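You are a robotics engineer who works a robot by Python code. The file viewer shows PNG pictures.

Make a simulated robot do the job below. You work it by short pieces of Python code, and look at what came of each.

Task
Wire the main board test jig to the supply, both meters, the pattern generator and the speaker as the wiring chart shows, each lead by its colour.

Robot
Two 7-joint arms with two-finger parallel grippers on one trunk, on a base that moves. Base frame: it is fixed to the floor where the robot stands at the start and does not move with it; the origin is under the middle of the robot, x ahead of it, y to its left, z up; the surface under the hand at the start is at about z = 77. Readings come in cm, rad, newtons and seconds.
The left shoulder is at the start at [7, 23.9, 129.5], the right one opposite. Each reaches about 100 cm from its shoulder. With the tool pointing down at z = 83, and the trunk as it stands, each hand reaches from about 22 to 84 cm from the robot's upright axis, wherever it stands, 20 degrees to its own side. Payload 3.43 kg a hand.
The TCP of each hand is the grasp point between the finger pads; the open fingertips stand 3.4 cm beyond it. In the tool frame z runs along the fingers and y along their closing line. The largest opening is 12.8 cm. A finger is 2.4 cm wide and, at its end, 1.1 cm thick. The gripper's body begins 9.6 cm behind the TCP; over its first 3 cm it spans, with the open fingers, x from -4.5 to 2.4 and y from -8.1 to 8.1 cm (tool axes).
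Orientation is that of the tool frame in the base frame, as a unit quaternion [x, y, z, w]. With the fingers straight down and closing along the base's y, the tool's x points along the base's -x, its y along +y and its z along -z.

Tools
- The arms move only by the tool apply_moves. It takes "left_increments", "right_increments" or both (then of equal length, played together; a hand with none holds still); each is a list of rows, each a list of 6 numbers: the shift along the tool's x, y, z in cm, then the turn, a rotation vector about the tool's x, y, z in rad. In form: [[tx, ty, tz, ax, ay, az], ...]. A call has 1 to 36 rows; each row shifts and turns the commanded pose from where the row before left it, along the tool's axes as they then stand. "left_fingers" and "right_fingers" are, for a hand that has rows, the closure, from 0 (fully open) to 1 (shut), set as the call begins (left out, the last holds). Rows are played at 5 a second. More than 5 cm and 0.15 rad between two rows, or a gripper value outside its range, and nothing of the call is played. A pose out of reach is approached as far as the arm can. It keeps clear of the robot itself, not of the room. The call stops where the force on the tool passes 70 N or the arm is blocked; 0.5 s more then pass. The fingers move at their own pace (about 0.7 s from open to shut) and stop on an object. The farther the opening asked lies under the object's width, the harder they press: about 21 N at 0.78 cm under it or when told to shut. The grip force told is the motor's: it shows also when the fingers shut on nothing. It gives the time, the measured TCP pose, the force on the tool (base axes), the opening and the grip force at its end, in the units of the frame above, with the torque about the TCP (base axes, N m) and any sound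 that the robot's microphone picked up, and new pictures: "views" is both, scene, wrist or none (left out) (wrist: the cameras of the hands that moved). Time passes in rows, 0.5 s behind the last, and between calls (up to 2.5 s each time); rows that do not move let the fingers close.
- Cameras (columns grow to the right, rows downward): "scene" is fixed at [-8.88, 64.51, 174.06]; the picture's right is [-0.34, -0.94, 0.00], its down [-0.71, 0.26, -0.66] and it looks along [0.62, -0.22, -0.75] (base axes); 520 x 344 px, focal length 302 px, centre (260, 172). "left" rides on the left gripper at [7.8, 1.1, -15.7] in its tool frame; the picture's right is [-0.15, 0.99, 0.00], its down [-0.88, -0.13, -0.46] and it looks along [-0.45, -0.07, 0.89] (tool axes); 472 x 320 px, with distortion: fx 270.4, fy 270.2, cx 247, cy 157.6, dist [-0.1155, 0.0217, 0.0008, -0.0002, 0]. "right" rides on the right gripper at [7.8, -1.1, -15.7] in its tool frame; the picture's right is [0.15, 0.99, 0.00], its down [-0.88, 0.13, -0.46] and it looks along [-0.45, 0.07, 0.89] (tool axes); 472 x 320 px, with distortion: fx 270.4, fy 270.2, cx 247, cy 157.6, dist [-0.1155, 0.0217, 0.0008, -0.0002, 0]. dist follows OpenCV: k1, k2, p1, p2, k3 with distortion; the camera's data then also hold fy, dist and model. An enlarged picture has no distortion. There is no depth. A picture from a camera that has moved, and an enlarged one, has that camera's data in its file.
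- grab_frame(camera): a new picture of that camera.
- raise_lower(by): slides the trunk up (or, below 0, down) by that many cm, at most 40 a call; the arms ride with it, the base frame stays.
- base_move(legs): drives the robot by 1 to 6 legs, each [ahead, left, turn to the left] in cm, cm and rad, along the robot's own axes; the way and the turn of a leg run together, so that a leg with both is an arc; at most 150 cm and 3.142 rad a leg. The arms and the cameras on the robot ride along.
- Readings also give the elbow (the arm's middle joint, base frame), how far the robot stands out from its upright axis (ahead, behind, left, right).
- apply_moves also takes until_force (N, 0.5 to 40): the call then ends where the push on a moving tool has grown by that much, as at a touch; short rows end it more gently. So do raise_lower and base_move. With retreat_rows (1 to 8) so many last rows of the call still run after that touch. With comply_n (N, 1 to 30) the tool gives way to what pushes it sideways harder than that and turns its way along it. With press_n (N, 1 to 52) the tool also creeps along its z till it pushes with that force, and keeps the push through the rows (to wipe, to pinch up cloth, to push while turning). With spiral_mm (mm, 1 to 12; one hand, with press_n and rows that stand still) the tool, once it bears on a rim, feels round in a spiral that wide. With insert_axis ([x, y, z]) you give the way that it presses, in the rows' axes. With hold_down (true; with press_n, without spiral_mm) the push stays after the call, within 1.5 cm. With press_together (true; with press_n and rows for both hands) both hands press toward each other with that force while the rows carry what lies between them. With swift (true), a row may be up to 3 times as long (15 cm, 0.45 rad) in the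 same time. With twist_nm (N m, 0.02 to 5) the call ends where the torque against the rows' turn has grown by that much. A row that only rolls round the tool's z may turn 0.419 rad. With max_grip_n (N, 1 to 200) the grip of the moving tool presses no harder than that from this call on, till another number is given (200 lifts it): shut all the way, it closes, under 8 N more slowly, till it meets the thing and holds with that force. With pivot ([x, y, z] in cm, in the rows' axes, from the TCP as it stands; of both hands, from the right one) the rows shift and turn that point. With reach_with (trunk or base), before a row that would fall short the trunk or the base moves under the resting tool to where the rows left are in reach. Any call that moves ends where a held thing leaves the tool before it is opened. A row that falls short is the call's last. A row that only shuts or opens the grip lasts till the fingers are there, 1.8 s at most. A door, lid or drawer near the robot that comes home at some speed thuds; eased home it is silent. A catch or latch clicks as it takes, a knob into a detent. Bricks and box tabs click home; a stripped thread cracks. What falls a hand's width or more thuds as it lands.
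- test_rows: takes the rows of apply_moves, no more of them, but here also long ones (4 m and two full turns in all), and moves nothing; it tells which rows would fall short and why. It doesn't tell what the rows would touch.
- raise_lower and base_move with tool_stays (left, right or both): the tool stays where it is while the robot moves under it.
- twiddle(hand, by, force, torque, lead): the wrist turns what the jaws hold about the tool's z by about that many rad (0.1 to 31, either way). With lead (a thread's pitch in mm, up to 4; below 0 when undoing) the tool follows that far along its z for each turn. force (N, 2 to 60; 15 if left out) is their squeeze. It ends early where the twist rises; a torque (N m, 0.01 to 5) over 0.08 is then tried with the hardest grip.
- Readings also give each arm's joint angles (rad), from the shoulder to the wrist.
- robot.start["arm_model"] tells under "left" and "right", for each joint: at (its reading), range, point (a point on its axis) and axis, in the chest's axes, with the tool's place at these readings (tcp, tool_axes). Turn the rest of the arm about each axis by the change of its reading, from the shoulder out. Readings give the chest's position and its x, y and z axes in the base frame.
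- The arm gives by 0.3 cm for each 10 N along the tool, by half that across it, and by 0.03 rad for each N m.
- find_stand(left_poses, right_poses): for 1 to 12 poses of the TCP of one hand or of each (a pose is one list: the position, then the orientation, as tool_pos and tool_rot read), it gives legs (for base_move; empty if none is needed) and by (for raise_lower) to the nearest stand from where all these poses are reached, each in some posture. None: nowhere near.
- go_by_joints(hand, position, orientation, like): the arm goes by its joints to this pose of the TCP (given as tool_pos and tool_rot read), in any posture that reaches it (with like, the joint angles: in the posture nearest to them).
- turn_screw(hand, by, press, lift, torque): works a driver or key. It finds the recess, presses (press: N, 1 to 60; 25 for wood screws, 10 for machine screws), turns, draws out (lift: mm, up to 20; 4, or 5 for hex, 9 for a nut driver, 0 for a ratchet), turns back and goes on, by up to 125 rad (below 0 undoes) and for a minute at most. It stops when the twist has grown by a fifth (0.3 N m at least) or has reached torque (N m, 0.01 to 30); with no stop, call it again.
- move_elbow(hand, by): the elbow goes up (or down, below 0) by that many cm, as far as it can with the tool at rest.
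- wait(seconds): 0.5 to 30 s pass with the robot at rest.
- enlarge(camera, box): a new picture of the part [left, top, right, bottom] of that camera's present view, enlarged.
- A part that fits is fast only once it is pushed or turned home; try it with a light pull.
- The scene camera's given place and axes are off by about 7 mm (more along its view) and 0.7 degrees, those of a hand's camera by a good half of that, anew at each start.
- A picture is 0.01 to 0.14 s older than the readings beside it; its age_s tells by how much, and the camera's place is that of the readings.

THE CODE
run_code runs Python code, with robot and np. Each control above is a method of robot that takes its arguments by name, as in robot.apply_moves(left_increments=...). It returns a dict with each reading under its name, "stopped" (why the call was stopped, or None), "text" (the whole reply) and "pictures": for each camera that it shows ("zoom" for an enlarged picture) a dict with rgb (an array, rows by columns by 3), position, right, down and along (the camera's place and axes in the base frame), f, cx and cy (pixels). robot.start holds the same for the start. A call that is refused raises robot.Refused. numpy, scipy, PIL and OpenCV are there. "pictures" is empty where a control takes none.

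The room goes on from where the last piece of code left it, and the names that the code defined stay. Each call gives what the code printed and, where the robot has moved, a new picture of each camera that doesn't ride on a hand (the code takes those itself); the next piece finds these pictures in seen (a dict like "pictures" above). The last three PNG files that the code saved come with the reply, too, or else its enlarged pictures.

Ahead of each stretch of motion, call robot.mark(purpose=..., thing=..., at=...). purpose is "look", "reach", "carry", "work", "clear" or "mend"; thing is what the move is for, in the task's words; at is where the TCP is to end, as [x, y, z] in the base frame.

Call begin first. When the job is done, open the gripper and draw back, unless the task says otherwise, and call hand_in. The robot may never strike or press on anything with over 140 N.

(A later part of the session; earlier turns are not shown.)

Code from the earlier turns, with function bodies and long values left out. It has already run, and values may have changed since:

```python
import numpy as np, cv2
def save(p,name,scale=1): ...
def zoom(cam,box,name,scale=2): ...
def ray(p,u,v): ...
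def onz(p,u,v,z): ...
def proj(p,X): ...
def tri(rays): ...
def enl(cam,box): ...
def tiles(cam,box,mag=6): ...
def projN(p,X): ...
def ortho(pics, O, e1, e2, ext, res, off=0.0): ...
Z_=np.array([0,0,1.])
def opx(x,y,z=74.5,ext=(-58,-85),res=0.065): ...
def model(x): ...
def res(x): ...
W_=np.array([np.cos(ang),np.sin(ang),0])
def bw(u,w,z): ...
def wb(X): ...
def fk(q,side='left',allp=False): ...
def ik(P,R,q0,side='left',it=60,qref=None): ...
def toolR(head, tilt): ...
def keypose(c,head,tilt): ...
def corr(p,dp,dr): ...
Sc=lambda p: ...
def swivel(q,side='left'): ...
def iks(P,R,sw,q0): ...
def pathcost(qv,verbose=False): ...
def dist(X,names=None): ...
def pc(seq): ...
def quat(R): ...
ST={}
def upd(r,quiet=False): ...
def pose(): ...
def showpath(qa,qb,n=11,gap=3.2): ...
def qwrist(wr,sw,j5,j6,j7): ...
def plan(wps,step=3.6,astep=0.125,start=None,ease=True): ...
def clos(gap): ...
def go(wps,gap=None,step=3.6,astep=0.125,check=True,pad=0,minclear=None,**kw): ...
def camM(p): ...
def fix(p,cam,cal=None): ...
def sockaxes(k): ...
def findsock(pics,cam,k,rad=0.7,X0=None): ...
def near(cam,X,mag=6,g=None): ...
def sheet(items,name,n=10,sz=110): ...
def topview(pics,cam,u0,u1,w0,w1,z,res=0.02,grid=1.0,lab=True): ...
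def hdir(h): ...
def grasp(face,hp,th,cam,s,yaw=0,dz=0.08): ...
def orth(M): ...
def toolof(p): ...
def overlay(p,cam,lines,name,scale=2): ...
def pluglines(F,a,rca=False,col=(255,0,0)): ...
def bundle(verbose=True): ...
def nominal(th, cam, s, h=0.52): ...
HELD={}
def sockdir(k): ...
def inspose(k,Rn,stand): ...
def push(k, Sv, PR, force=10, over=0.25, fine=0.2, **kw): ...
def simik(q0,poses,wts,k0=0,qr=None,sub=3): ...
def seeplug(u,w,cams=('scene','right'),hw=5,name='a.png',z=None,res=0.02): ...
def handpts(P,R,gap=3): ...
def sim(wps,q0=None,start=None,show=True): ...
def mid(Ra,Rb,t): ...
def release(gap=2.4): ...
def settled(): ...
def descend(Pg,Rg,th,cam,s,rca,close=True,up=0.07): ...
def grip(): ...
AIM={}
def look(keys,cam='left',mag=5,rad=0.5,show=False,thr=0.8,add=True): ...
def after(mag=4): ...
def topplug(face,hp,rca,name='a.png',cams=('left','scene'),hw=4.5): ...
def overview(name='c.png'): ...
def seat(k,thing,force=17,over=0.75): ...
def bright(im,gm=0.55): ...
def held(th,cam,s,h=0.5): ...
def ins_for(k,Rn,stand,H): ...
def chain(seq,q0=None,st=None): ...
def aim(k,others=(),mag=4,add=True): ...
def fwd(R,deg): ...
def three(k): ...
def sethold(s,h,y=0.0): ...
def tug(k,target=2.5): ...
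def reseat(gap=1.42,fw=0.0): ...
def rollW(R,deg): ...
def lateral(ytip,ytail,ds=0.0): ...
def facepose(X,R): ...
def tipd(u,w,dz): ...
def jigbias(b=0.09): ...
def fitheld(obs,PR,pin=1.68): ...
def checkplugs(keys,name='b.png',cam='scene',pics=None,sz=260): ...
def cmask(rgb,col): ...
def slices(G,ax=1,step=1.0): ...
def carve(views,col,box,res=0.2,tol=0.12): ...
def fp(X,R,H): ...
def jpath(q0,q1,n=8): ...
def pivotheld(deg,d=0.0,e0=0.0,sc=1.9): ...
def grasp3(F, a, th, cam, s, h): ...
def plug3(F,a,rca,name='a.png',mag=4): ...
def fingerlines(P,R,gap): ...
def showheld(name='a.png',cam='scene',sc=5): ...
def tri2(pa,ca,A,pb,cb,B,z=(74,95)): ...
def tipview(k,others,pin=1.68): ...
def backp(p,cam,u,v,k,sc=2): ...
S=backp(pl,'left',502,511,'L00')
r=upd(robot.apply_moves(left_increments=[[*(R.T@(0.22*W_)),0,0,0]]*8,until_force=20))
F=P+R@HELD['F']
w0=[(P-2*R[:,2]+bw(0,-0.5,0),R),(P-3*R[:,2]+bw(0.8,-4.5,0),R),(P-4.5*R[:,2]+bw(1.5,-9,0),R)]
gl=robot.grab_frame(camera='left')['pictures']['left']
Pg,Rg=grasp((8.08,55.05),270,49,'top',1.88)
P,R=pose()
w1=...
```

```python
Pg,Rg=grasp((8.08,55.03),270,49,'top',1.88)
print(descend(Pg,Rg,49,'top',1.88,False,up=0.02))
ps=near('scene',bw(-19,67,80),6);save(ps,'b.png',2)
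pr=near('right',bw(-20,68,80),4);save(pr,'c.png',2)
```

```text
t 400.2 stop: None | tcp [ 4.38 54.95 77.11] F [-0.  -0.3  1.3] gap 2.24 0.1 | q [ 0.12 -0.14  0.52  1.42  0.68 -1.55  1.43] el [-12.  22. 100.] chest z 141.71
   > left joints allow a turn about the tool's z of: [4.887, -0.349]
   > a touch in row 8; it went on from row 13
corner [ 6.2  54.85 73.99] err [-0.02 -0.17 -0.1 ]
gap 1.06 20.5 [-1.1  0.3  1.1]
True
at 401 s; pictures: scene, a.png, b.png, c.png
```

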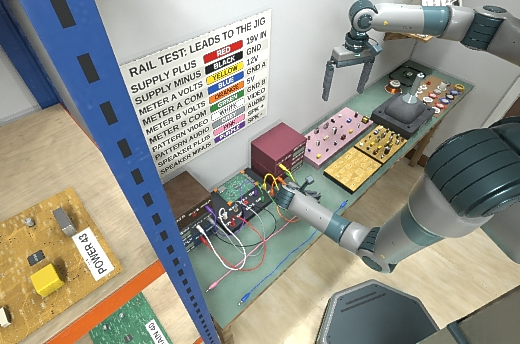

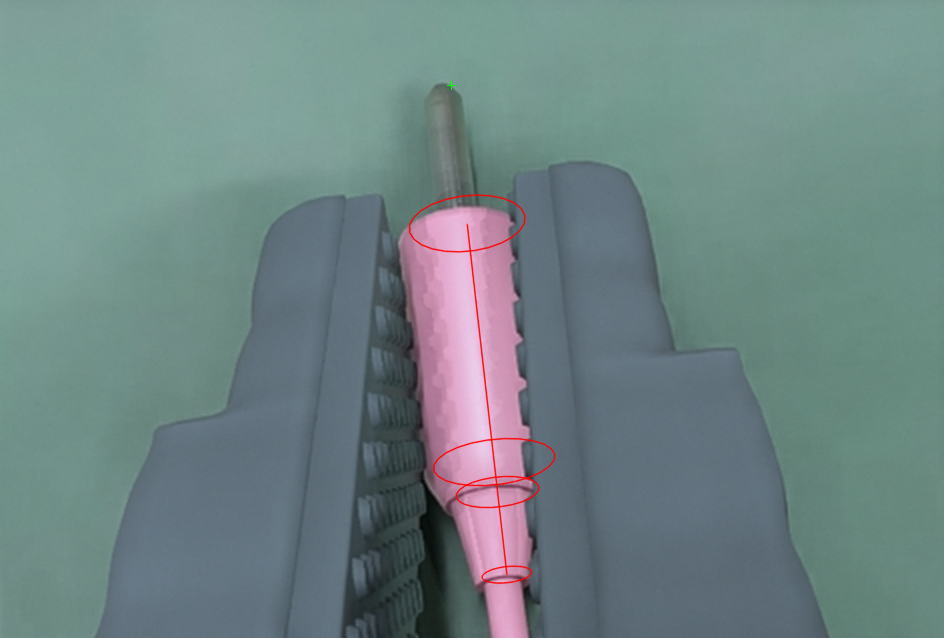

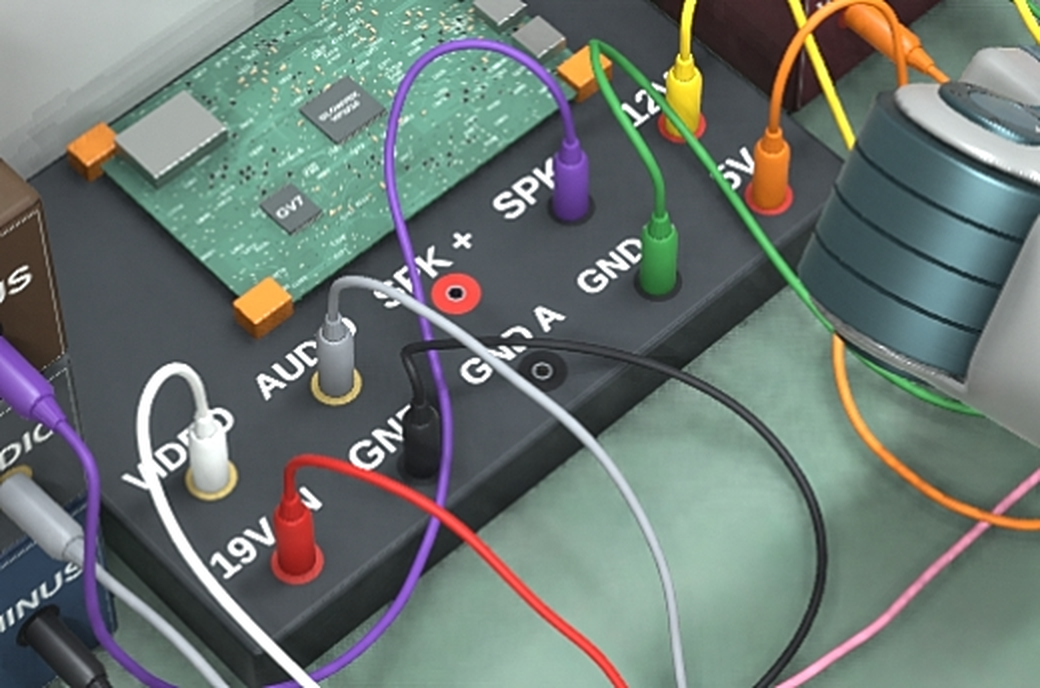

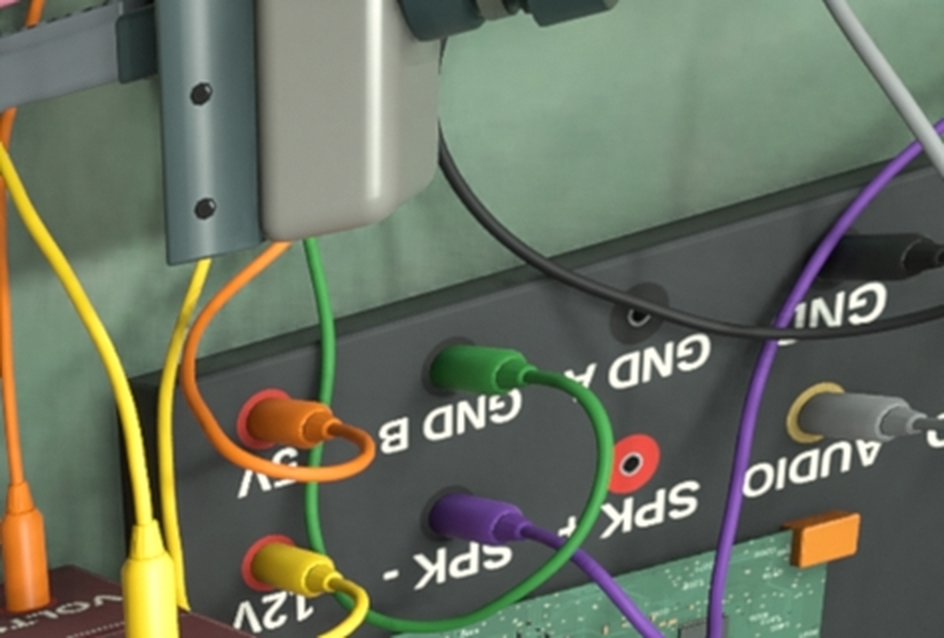

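```python
sethold(1.8,0.57,-0.05);lateral(-0.04,0.02)
tri2(ps,'scene',[(408,352),(440,343),(500,341),(560,344),(620,354),(680,376),(740,410),(790,465),(815,530)],pr,'right',[(944,315),(880,328),(800,334),(720,327),(640,305),(570,277),(510,240),(465,195),(442,150)])
G=carve([(pr,'right'),(ps,'scene')],'purple',[(-26,-10),(66,76),(76,90)],res=0.15,tol=0.05);print('purple');slices(G,ax=1,step=1)
P,R=pose()
Pe,Re=inspose('J21',toolR(195,-41),2.3)
w2=[facepose((7.3,53.2,76),toolR(262,45)),facepose((4,48.5,78),toolR(255,25)),facepose((-4,47,80),fwd(toolR(240,-10),14)),facepose((-12,50,82),fwd(toolR(220,-35),6)),facepose((-15.8,60,84),toolR(200,-41)),facepose((-17.5,69.5,83),Re),(Pe,Re)]
q2,_=sim(w2)
```

```text
[[-22.3, 68.7, 80.9]]
[[-21.0, 68.6, 80.2]]
[[-19.0, 68.0, 78.9]]
[[-17.3, 67.0, 78.1]]
[[-15.8, 65.8, 77.3]]
[[-14.4, 64.4, 76.3]]
[[-13.5, 62.5, 75.3]]
[]
[]
purple
66.0 [[-23.4, 66.0, 77.2]]
67.0 [[-22.3, 67.0, 77.4], [-16.4, 67.0, 84.3]]
68.0 [[-21.4, 68.0, 77.6], [-15.9, 68.0, 84.3]]
69.0 [[-15.3, 68.9, 84.8], [-20.8, 69.0, 77.8]]
70.0 [[-14.5, 70.0, 85.7], [-20.3, 70.0, 78.1]]
71.0 [[-19.7, 71.0, 78.8], [-12.6, 71.1, 78.3], [-14.3, 71.0, 85.9]]
72.0 [[-19.3, 71.9, 79.2], [-14.3, 71.9, 85.8], [-12.7, 71.9, 78.1], [-12.8, 72.0, 82.7]]
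73.0 [[-18.8, 73.0, 79.7], [-13.1, 73.0, 83.8], [-14.4, 73.0, 85.5]]
74.0 [[-18.3, 74.0, 80.2], [-14.7, 74.0, 85.0], [-13.8, 74.0, 84.2]]
75.0 [[-17.3, 74.9, 76.7], [-17.6, 74.9, 81.1]]
76.0 [[-16.8, 75.9, 79.5]]
sim rows 23 q [ 0.04  0.49 -0.31  1.68 -0.16 -1.22  1.12] sw [-15, -9, -6, 0, 23, 42] 43 limit margin 0.2 j 6 |j6|min 1.22 forearm-rack 23.0 other 18.8 hand 2.2 jig
at 401 s; pictures: none, as the robot has not moved
```

```python
Pe,Re=inspose('J21',toolR(200,-41),2.3)
w2=[facepose((7.6,53.0,75.8),toolR(264,47)),facepose((6,47.8,77),toolR(255,38)),facepose((-3,46.5,80),fwd(toolR(242,-8),14)),facepose((-11.5,50,82.5),fwd(toolR(222,-35),6)),facepose((-15.8,60,84),toolR(204,-41)),facepose((-17.5,69.5,83),Re),(Pe,Re)]
q2,_=sim(w2)
robot.mark(purpose='carry',thing='pink lead, plug for SPK+',at=Pe.round(1).tolist())
go(w2,minclear=1.5,step=3.2,pad=1)
aim('J21',['J20']);overview()
save(robot.grab_frame(camera='left')['pictures']['left'],'b.png',2)
```

```text
sim rows 23 q [ 0.05  0.42 -0.25  1.66 -0.22 -1.27  1.13] sw [-15, -10, -10, -4, 18, 35] 36 limit margin 0.25 j 6 |j6|min 1.27 forearm-rack 25.7 other 19.2 hand 2.2 jig
t 406.2 stop: None | tcp [-17.12  68.9   83.15] F [-1.2  0.3 -0.7] gap 1.06 21.4 | q [ 0.04  0.41 -0.24  1.7  -0.23 -1.28  1.12] el [-32.  28. 102.] chest z 141.78
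   > left joints allow a turn about the tool's z of: [5.585, -1.92]
   rows 25 clear 2.2 jig err [-0.06 -0.13  0.25] 0.49 swivel 35
J21 0.82 [0.01 0.13 0.  ] | J20 0.86 [0.02 0.12 0.  ] | 
offset [0.01 0.13 0.  ] lat [0.13 0.16 0.  ] dist 2.62 axis [ 0.002  0.002 -1.   ]
at 406 s; pictures: scene, a.png, c.png, b.png
```

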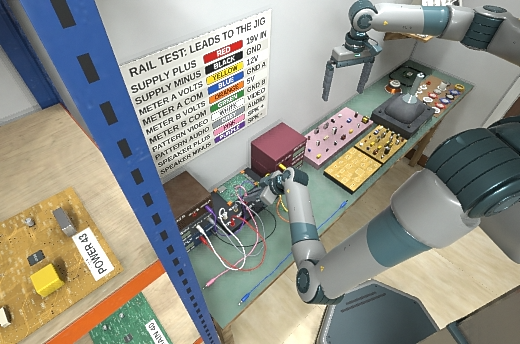

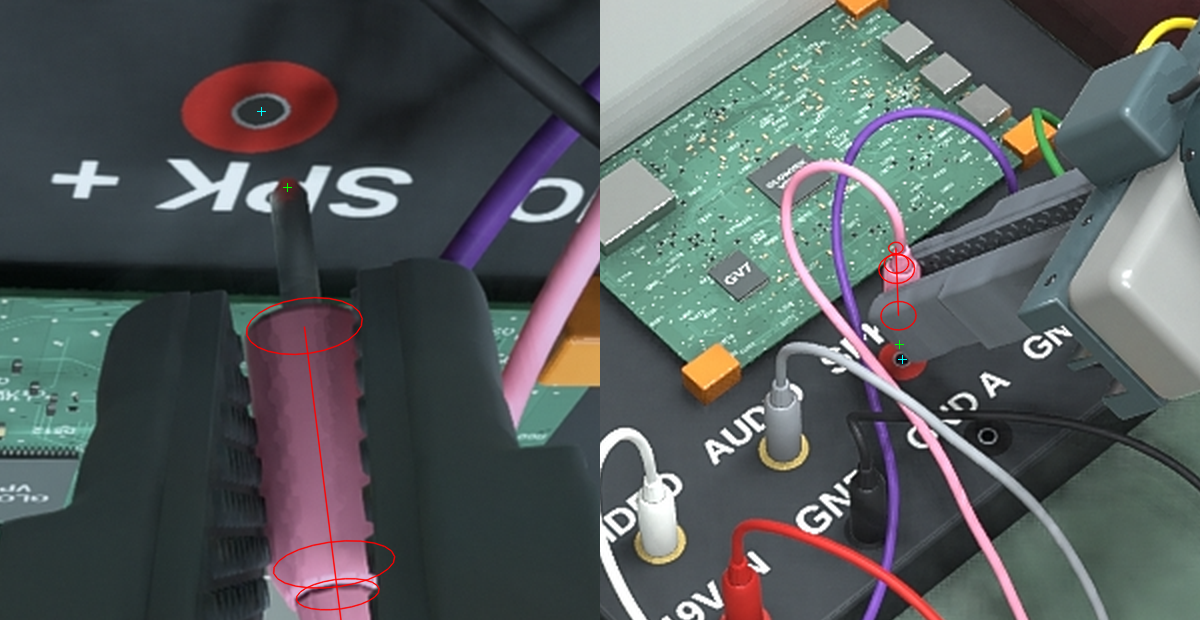

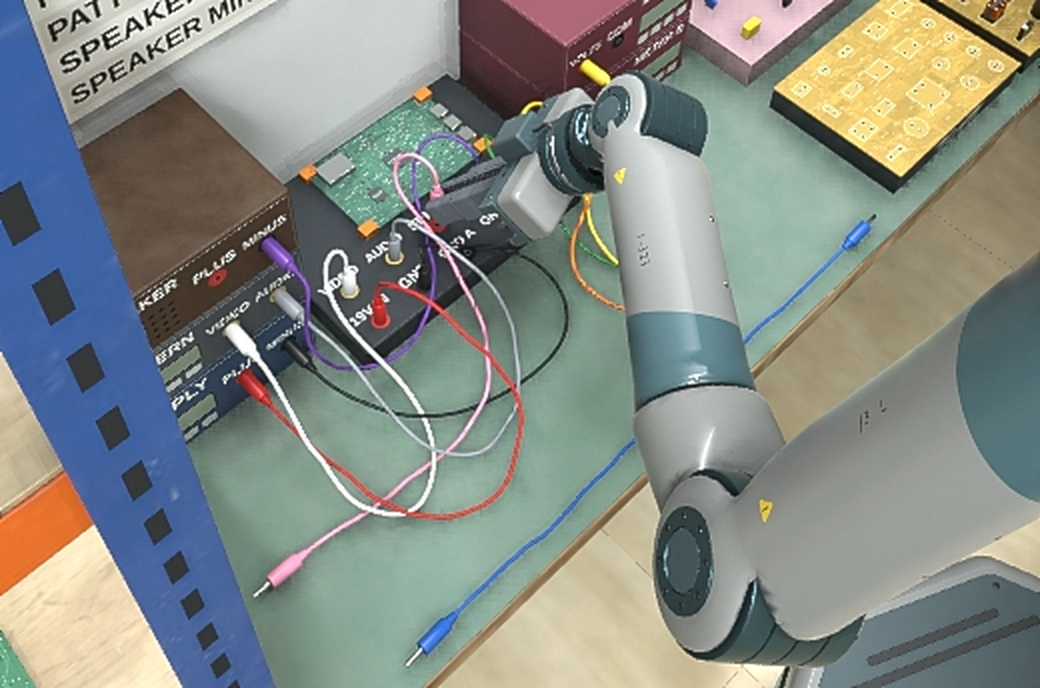

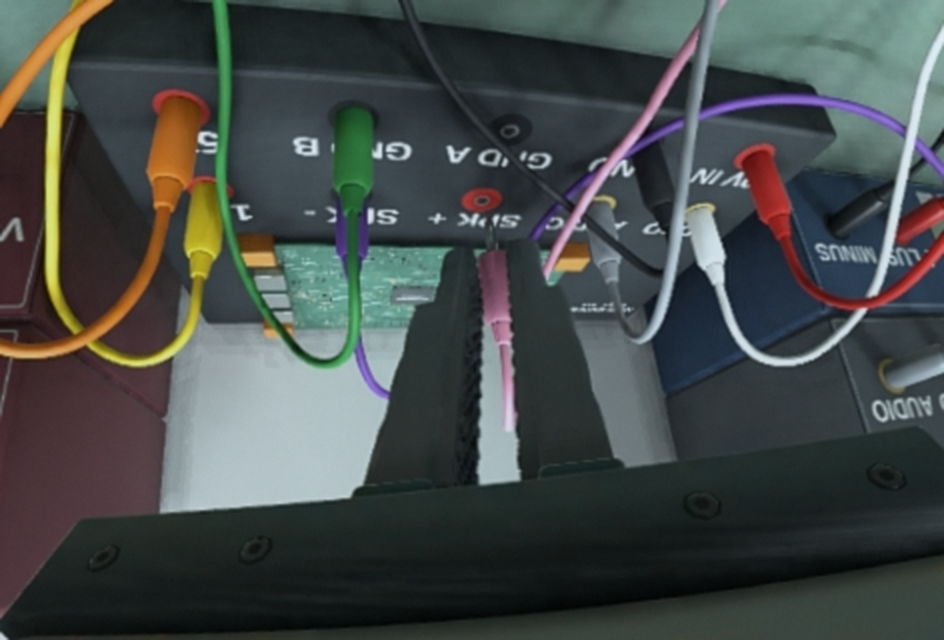

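```python
jigbias(0.1)
P,R=AIM['PR'];F=P+R@HELD['F'];e=AIM['S']+1.9*Z_-F;lat=e-e[2]*Z_;print(wb(e))
robot.mark(purpose='work',thing='pink lead into SPK+',at=(P+e-1.9*Z_).round(1).tolist())
r=upd(robot.apply_moves(left_increments=[[*(R.T@(lat*0.6+e[2]*0.35*Z_)),0,0,0],[*(R.T@(lat*0.4+e[2]*0.35*Z_)),0,0,0],[*(R.T@(e[2]*0.3*Z_)),0,0,0]],until_force=3))
tipview('J21',['J20'])
```

```text
[ 0.099  0.256 -0.821]
t 407.3 stop: None | tcp [-16.99  69.19  82.46] F [ 0.2 -0.6 -0.7] gap 1.06 21.2 | q [ 0.04  0.4  -0.24  1.66 -0.24 -1.26  1.13] el [-32.  27. 102.] chest z 141.77
   > left joints allow a turn about the tool's z of: [5.585, -1.92]
J21 0.76 [0.02 0.15 0.  ] | J20 0.84 [0.04 0.12 0.  ] | 
tip model [-17.91  71.58  77.26] socket seen [-17.88  71.57  77.02] axis [ 0.002  0.002 -1.   ]
at 407 s; pictures: scene, a.png
```

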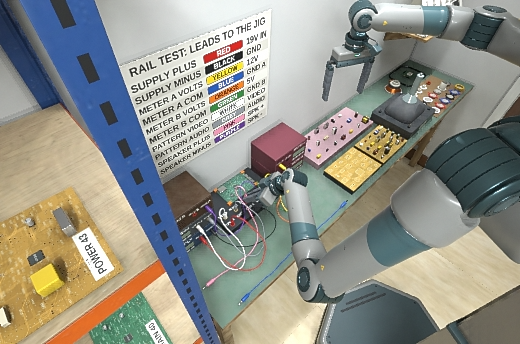

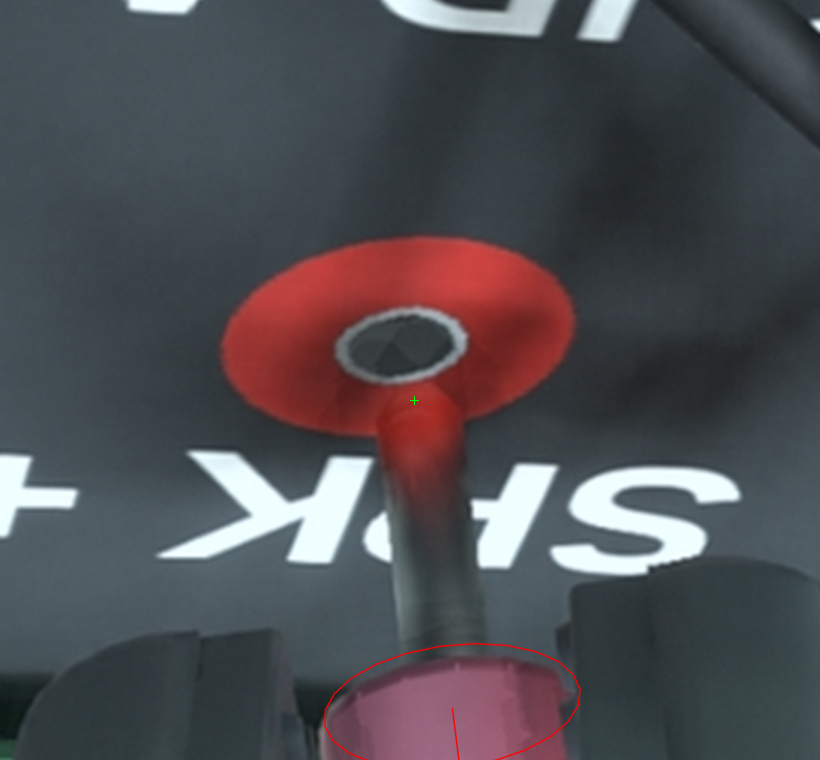

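```python
P,R=pose();d=-0.08*hdir(200)-0.05*R[:,1]
r=upd(robot.apply_moves(left_increments=[[*(R.T@(d-0.1*Z_)),0,0,0]]+[[*(R.T@(-0.2*Z_)),0,0,0]]*4,until_force=5))
P1,_=pose();print('down',(P-P1)[2],wb(r['left_force']))
if not r['stopped'] and (P-P1)[2]>0.7:
    r=upd(robot.apply_moves(left_increments=[[*(R.T@(-0.25*Z_)),0,0,0]]*7,until_force=20))
    if 'snap' in r['text']: tug('J21')
    after()
else: tipview('J21',['J20'])
```

```text
t 408.9 stop: stopped in row 5 (left hand): the force on the tool changed by as much as was asked; the commanded pose now lies on the row's line, as far along as the tool got | tcp [-17.    69.14  81.82] F [ 0.1 -3.  -0.5] gap 1.06 21.3 | q [ 0.04  0.4  -0.24  1.65 -0.24 -1.25  1.13] el [-31.  27. 102.] chest z 141.77
   > left joints allow a turn about the tool's z of: [5.585, -1.92]
   > stopped in row 5 (left hand): the force on the tool changed by as much as was asked; the commanded pose now lies on the row's line, as far along as the tool got
down 0.6400000000000006 [ 0.08  -2.996 -0.5  ]
J21 0.58 [ 0.01 -0.15  0.  ] | J20 0.84 [ 0.02 -0.15  0.  ] | 
tip model [-17.9   71.35  76.59] socket seen [-17.89  71.3   77.02] axis [ 0.001 -0.006 -1.   ]
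at 409 s; pictures: scene, a.png
```

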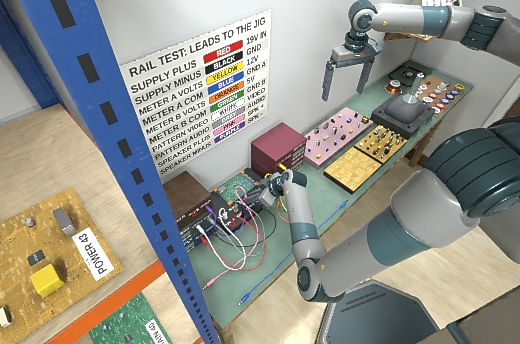

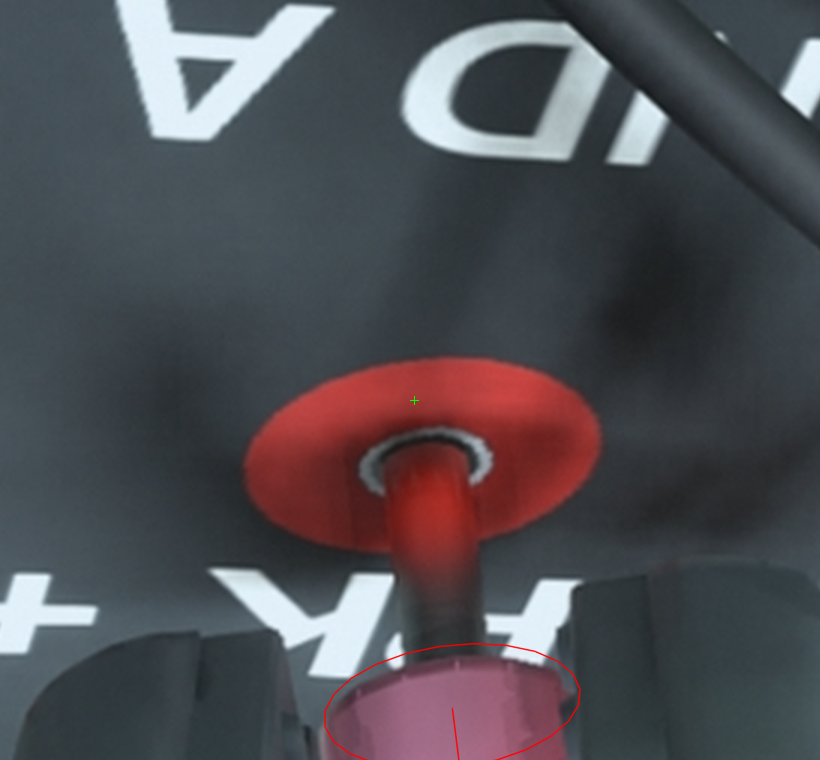

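```python
P,R=pose()
r=upd(robot.apply_moves(left_increments=[[*(R.T@bw(0,-0.12,-0.15)),0,0,0]]+[[*(R.T@(-0.25*Z_)),0,0,0]]*7,until_force=20))
if 'snap' in r['text']: tug('J21')
after()
```

```text
t 411.1 stop: None | tcp [-17.    69.14  80.4 ] F [ 1.8 -3.4  8.2] gap 1.06 20.6 | q [ 0.04  0.39 -0.24  1.6  -0.27 -1.2   1.15] el [-31.  27. 102.] chest z 141.75
   > left joints allow a turn about the tool's z of: [5.585, -1.92]
   > heard: snap
tug: pull 1.7 moved -0.02 []
at 412 s; pictures: scene, a.png
```

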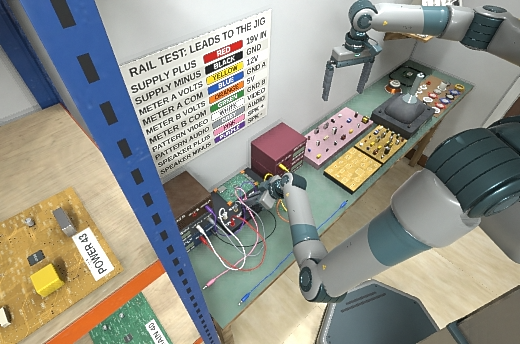

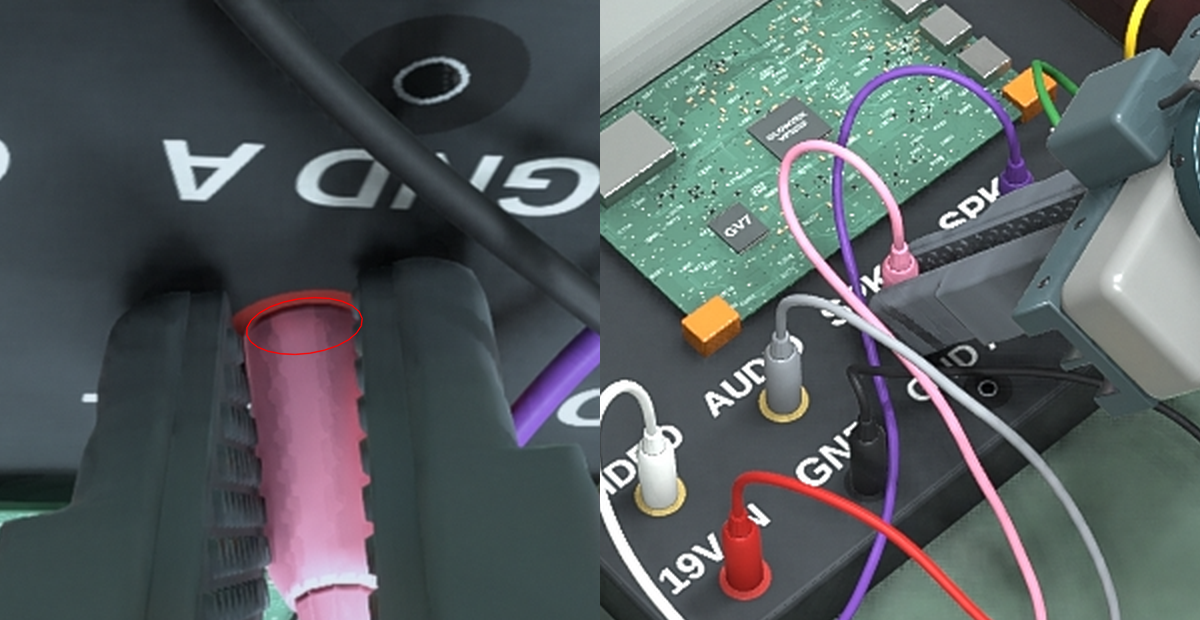

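```python
P,R=pose()
Pn=P-11*R[:,2]+bw(0,-2.0,0)
robot.mark(purpose='clear',thing='pink lead',at=Pn.round(1).tolist())
release(1.9)
go([(P-3*R[:,2],R),(Pn,R)],step=3.2)
overview()
gl=robot.grab_frame(camera='left')['pictures']['left'];save(gl,'b.png',2)
topplug((-48.9,56.3),84,False,'a.png',cams=('scene',),hw=6)
ps=near('scene',bw(-30,60,78),3.5)
for col in('pink','red'):
    G=carve([(gl,'left'),(ps,'scene')],col,[(-47,-15),(46,78),(74.1,88)],res=0.2,tol=0.06);print(col);slices(G,ax=0,step=2)
```

```text
t 414.5 stop: None | tcp [-14.57  60.26  88.69] F [ 0.3 -0.6  0. ] gap 1.87 0.1 | q [-0.09  0.38 -0.26  2.03 -0.31 -1.51  1.1 ] el [-33.  22. 101.] chest z 141.89
   > left joints allow a turn about the tool's z of: [5.76, -1.571]
   rows 5 clear 1.2 jig err [-0.14 -0.18 -0.04] 0.2 swivel 30
pink
-23.0 [[-23.0, 59.1, 76.6]]
-19.0 [[-19.0, 73.6, 77.4]]
red
-41.0 [[-41.0, 70.2, 77.7]]
-39.0 [[-39.0, 70.5, 74.4]]
-29.0 [[-29.0, 66.3, 83.6], [-29.0, 67.2, 78.1]]
-27.0 [[-27.0, 65.5, 82.7], [-27.0, 62.3, 84.6]]
-25.0 [[-25.0, 63.3, 80.2]]
at 415 s; pictures: scene, c.png, b.png, a.png
```

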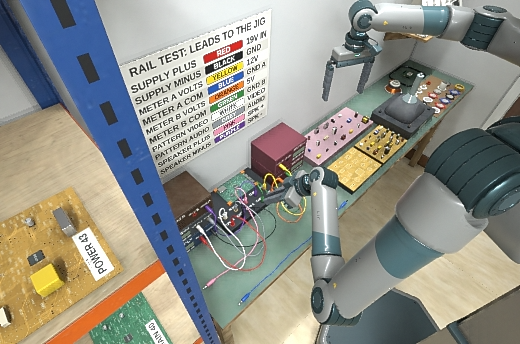

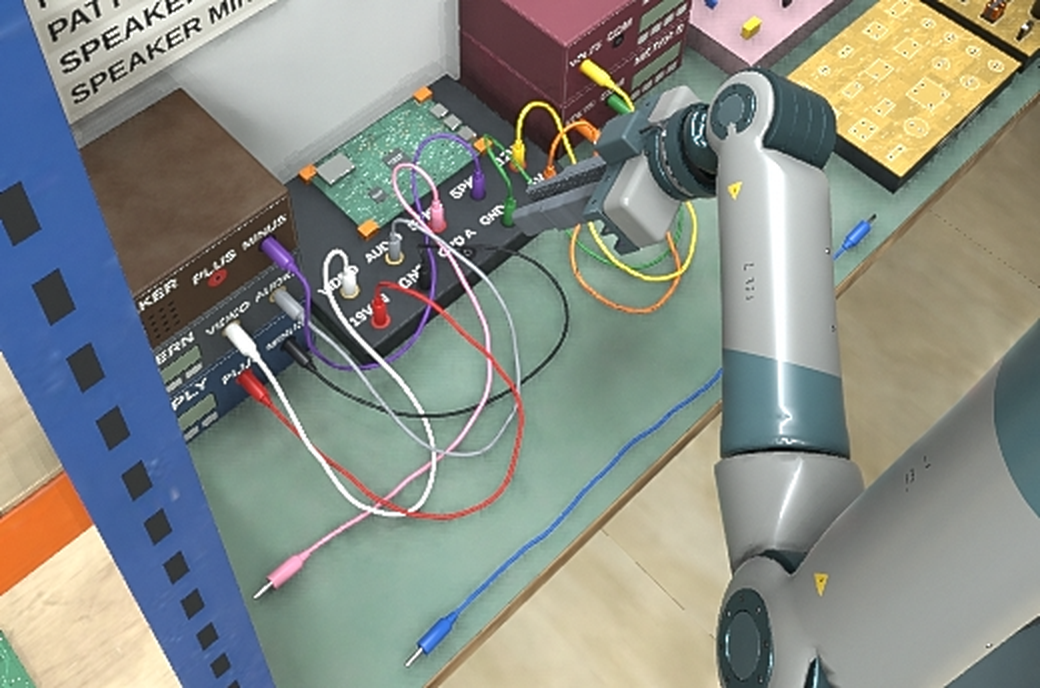

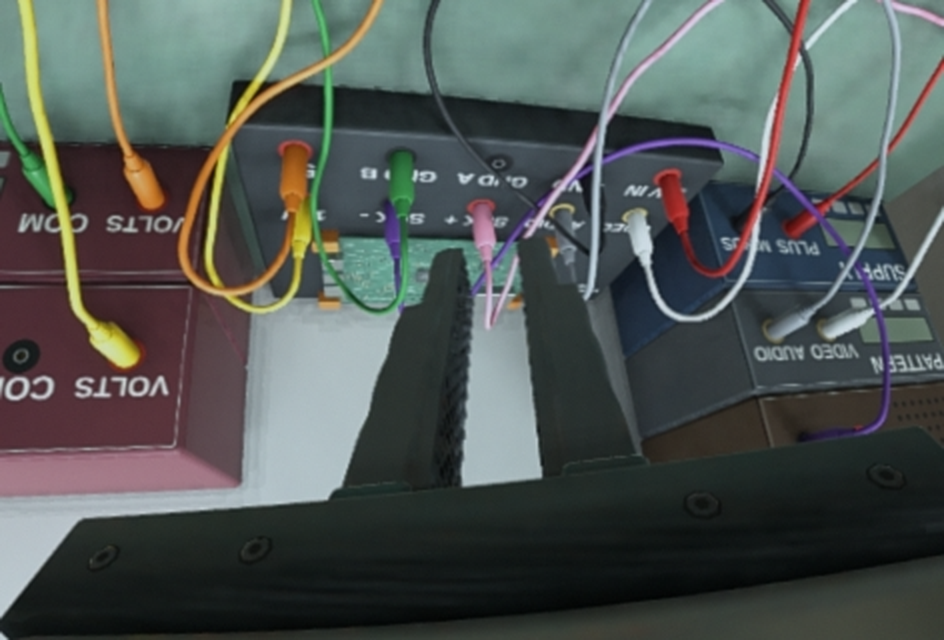

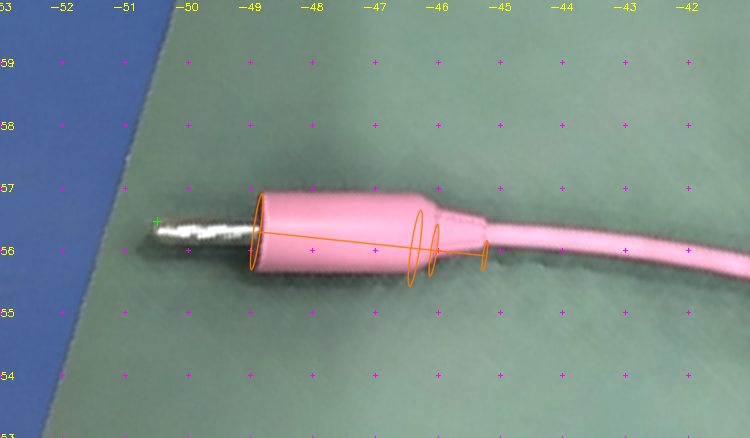

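```python
Pg,Rg=grasp((-48.85,56.3),90,44,'bottom',1.98,yaw=-8)
P,R=pose();q0=np.array(ST['left_joint angles'])
w1=[(bw(-22,52,91),toolR(222,-40)),(bw(-38,52,89.5),toolR(252,-42)),(Pg+bw(0.3,-0.5,6),Rg),(Pg+2.0*Z_,Rg)]
H=held(44,'bottom',2.05,0.55)
Pe,Re=ins_for('L02',rollW(toolR(180,-44),15),2.4,H)
def pinkpath(H,Pe,Re):
    wa=[fp((-49,53.5,75.8),toolR(268,-44),H),fp((-45,46,77.3),toolR(275,-44),H),fp((-36,41.5,78.3),toolR(275,-44),H),fp((-26,41,79),toolR(268,-44),H)]
    wb_=[fp((-23.5,44,84),toolR(258,-44),H),fp((-27,50,90.5),toolR(235,-44),H),fp((-35,57,93.3),rollW(toolR(203,-44),10),H),fp((-40,63.5,93),Re,H),(Pe,Re)]
    return wa,wb_
wa,wb_=pinkpath(H,Pe,Re)
q,st=sim(w1+[(Pg,Rg)]);q,st=sim(wa,q,(Pg,Rg));sim(wb_,q,st);print(wb(fk(q0,allp=True)[2][1]))
```

```text
sim rows 14 q [-0.11  0.33  0.26  1.46 -0.43 -1.48  1.66] sw [28, 25, 25, 29, 31, 33, 32] 32 limit margin 0.22 j 6 |j6|min 1.48 forearm-rack 24.6 other 17.0 hand 7.0 rack
sim rows 10 q [-0.23 -0.04 -0.01  1.87 -0.79 -1.89  1.8 ] sw [30, 27, 19, 9, -2] -4 limit margin 0.12 j 6 |j6|min 1.55 forearm-rack 25.4 other 17.7 hand 7.1 rack
sim rows 16 q [-0.54  0.99  0.1   2.02  0.11 -1.03  0.93] sw [-5, 6, 26, 53, 81, 85] 85 limit margin 0.06 j 6 |j6|min 1.03 forearm-rack 10.1 other 25.9 hand 2.7 lstack
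[-18.962  16.044 141.944]
at 415 s; pictures: none, as the robot has not moved
```

```python
Pe,Re=ins_for('L02',rollW(toolR(180,-44),27),2.4,H)
def pinkpath(H,Pe,Re):
    wa=[fp((-49,53.5,75.8),toolR(268,-44),H),fp((-45,46,77.3),toolR(275,-44),H),fp((-36,41.5,78.3),toolR(275,-44),H),fp((-26,41,79),toolR(268,-44),H)]
    wb_=[fp((-23.5,44,84),toolR(256,-45),H),fp((-27,50,90.5),rollW(toolR(230,-46),8),H),fp((-35,57,93.3),rollW(toolR(198,-44),20),H),fp((-40,63.5,93),Re,H),(Pe,Re)]
    return wa,wb_
wa,wb_=pinkpath(H,Pe,Re)
q,st=sim(w1+[(Pg,Rg)]);q,st=sim(wa,q,(Pg,Rg));sim(wb_,q,st)
robot.mark(purpose='reach',thing='pink lead, plug for SPEAKER PLUS',at=Pg.round(1).tolist())
go(w1,gap=2.4,minclear=2,pad=1)
plug3(bw(-48.85,56.3,74.59),hdir(90),False,'b.png');topplug((-48.85,56.3),90,False,'a.png',cams=('left',));overview()
P,R=settled();print('corner',wb(P+R@[1.2,0,3.4]).round(2))
```

```text
sim rows 14 q [-0.11  0.33  0.26  1.46 -0.43 -1.48  1.66] sw [28, 25, 25, 29, 31, 33, 32] 32 limit margin 0.22 j 6 |j6|min 1.48 forearm-rack 24.6 other 17.0 hand 7.0 rack
sim rows 10 q [-0.23 -0.04 -0.01  1.87 -0.79 -1.89  1.8 ] sw [30, 27, 19, 9, -2] -4 limit margin 0.12 j 6 |j6|min 1.55 forearm-rack 25.4 other 17.7 hand 7.1 rack
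sim rows 16 q [-0.42  0.97 -0.06  2.02 -0.05 -1.23  0.89] sw [-4, 4, 22, 50, 79, 83] 83 limit margin 0.07 j 6 |j6|min 1.23 forearm-rack 11.0 other 25.9 hand 2.7 lstack
t 417.7 stop: None | tcp [-45.13  56.11  79.56] F [-0.7 -0.3 -1.1] gap 2.33 0.0 | q [-0.13  0.33  0.27  1.55 -0.42 -1.55  1.62] el [-33.  21. 101.] chest z 141.77
   > left joints allow a turn about the tool's z of: [5.76, -1.92]
   rows 14 clear 7.1 rack err [0.26 0.02 0.2 ] 0.39 swivel 32
corner [-46.75  56.23  76.16]
at 418 s; pictures: scene, b.png, a.png, c.png
```

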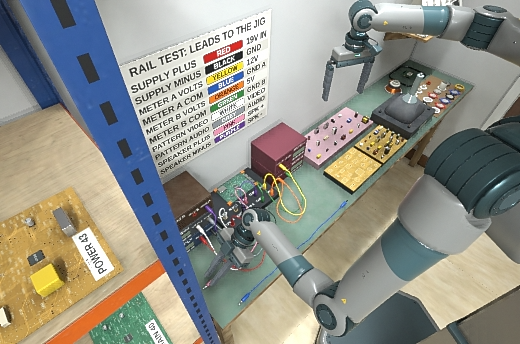

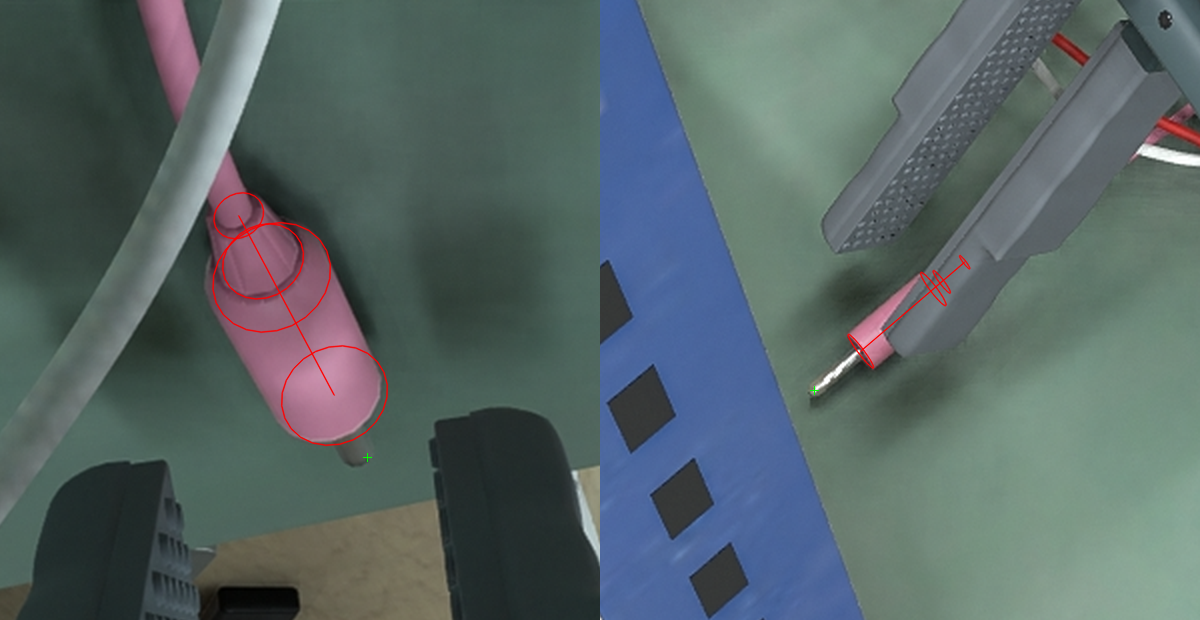

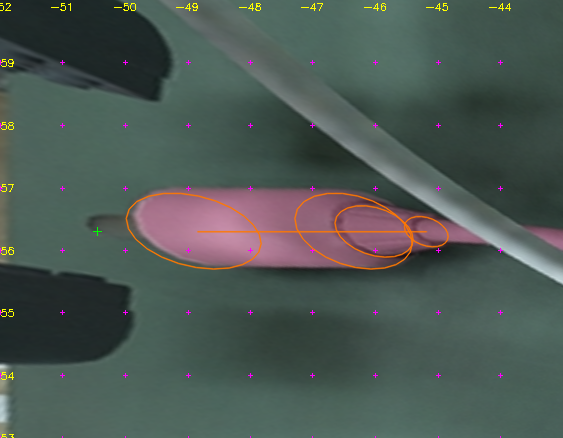

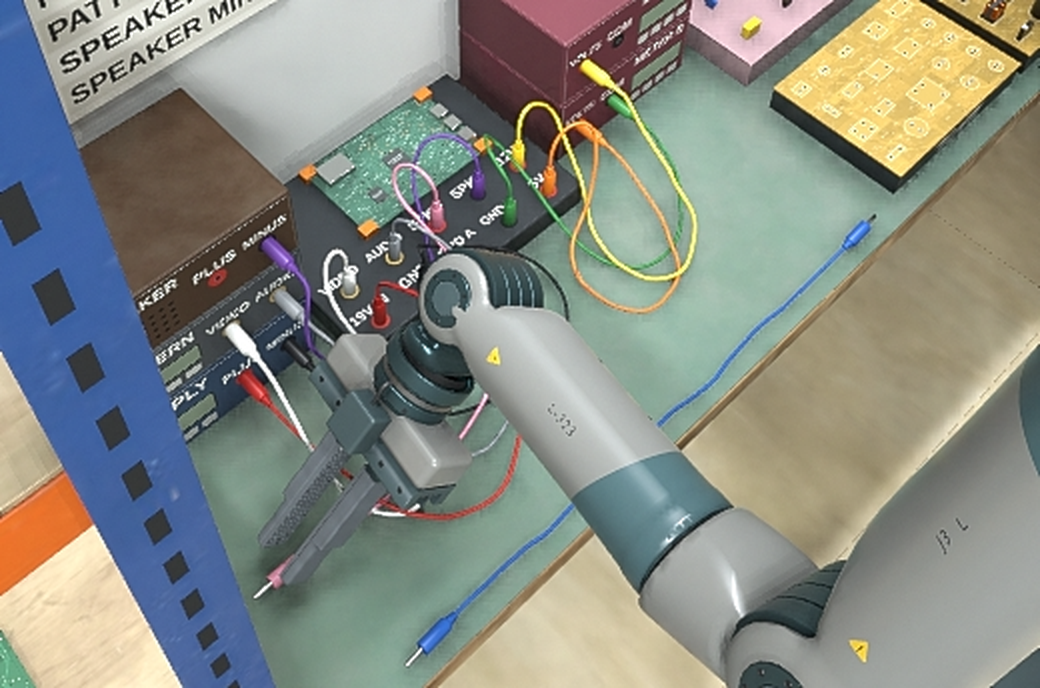

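```python
Pg,Rg=grasp((-48.82,56.37),90,44,'bottom',1.92,yaw=-7)
print(descend(Pg,Rg,44,'bottom',2.05,False,up=0.01));showheld('b.png')
```

```text
t 420.6 stop: None | tcp [-45.45  56.19  77.18] F [0.7 1.6 2.1] gap 2.31 0.1 | q [-0.11  0.32  0.27  1.47 -0.44 -1.49  1.66] el [-32.  21. 101.] chest z 141.77
   > left joints allow a turn about the tool's z of: [5.76, -5.236]
   > a touch in row 11; it went on from row 13
corner [-47.    56.25  74.  ] err [-0.08 -0.13 -0.09]
gap 1.08 20.5 [ 1.4 -1.7  3.2]
True
at 421 s; pictures: scene, a.png, b.png
```

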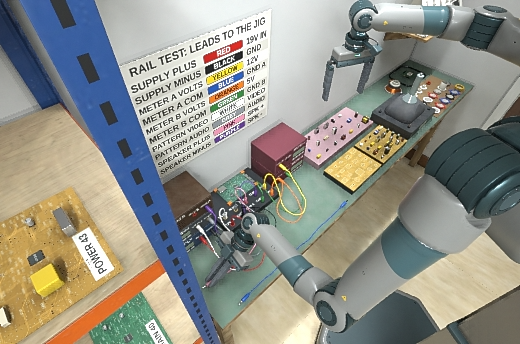

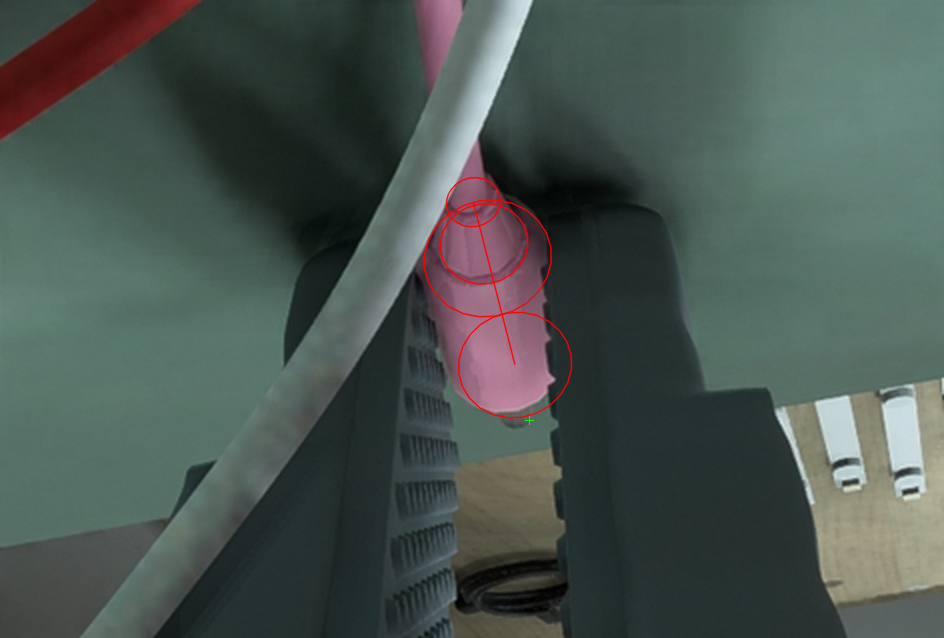

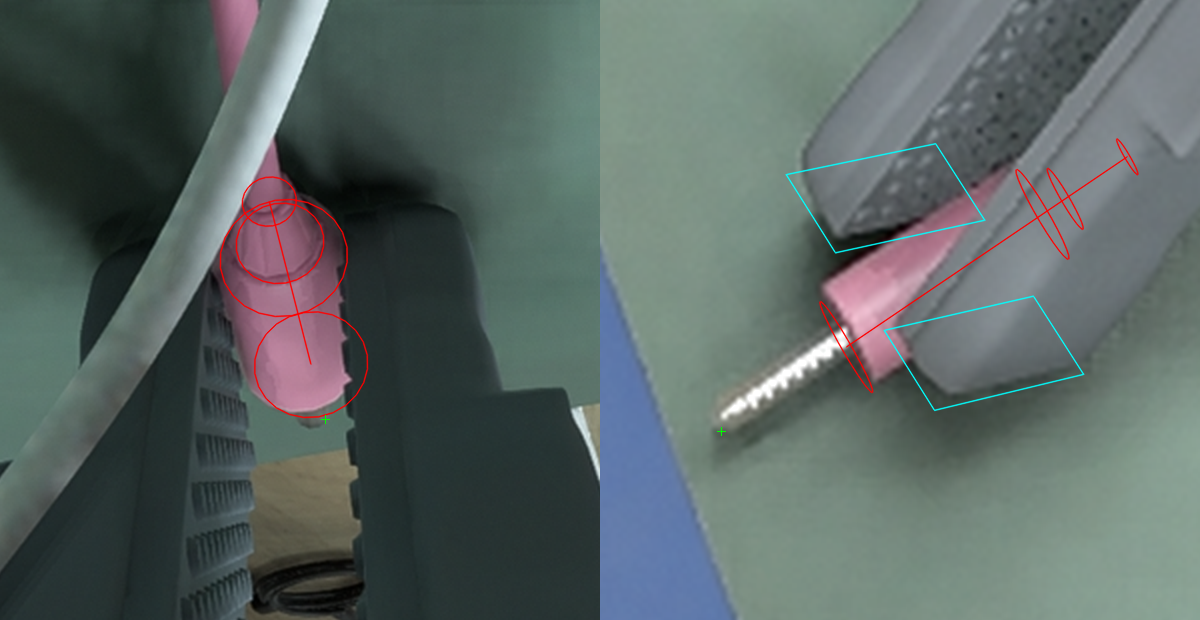

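```python
sethold(2.02,0.5,0);lateral(-0.15,0.03)
Pe,Re=inspose('L02',rollW(toolR(180,-44),27),2.4)
wa,wb_=pinkpath(HELD,Pe,Re)
robot.mark(purpose='carry',thing='pink lead, plug for SPEAKER PLUS',at=Pe.round(1).tolist())
go(wa,minclear=2,step=2.6)
showheld('a.png');zoom('scene',[165,170,365,330],'c.png')
save(robot.grab_frame(camera='left')['pictures']['left'],'b.png',2)
```

```text
t 424.6 stop: None | tcp [-22.45  40.74  81.63] F [-0.3 -0.6 -0.2] gap 1.07 21.3 | q [-0.23 -0.16  0.1   1.88 -0.89 -1.78  1.71] el [-16.   7. 100.] chest z 141.87
   > left joints allow a turn about the tool's z of: [4.887, 0.0]
   rows 14 clear 7.2 rack err [ 0.03 -0.04 -0.15] 0.22 swivel -14
at 425 s; pictures: scene, a.png, c.png, b.png
```

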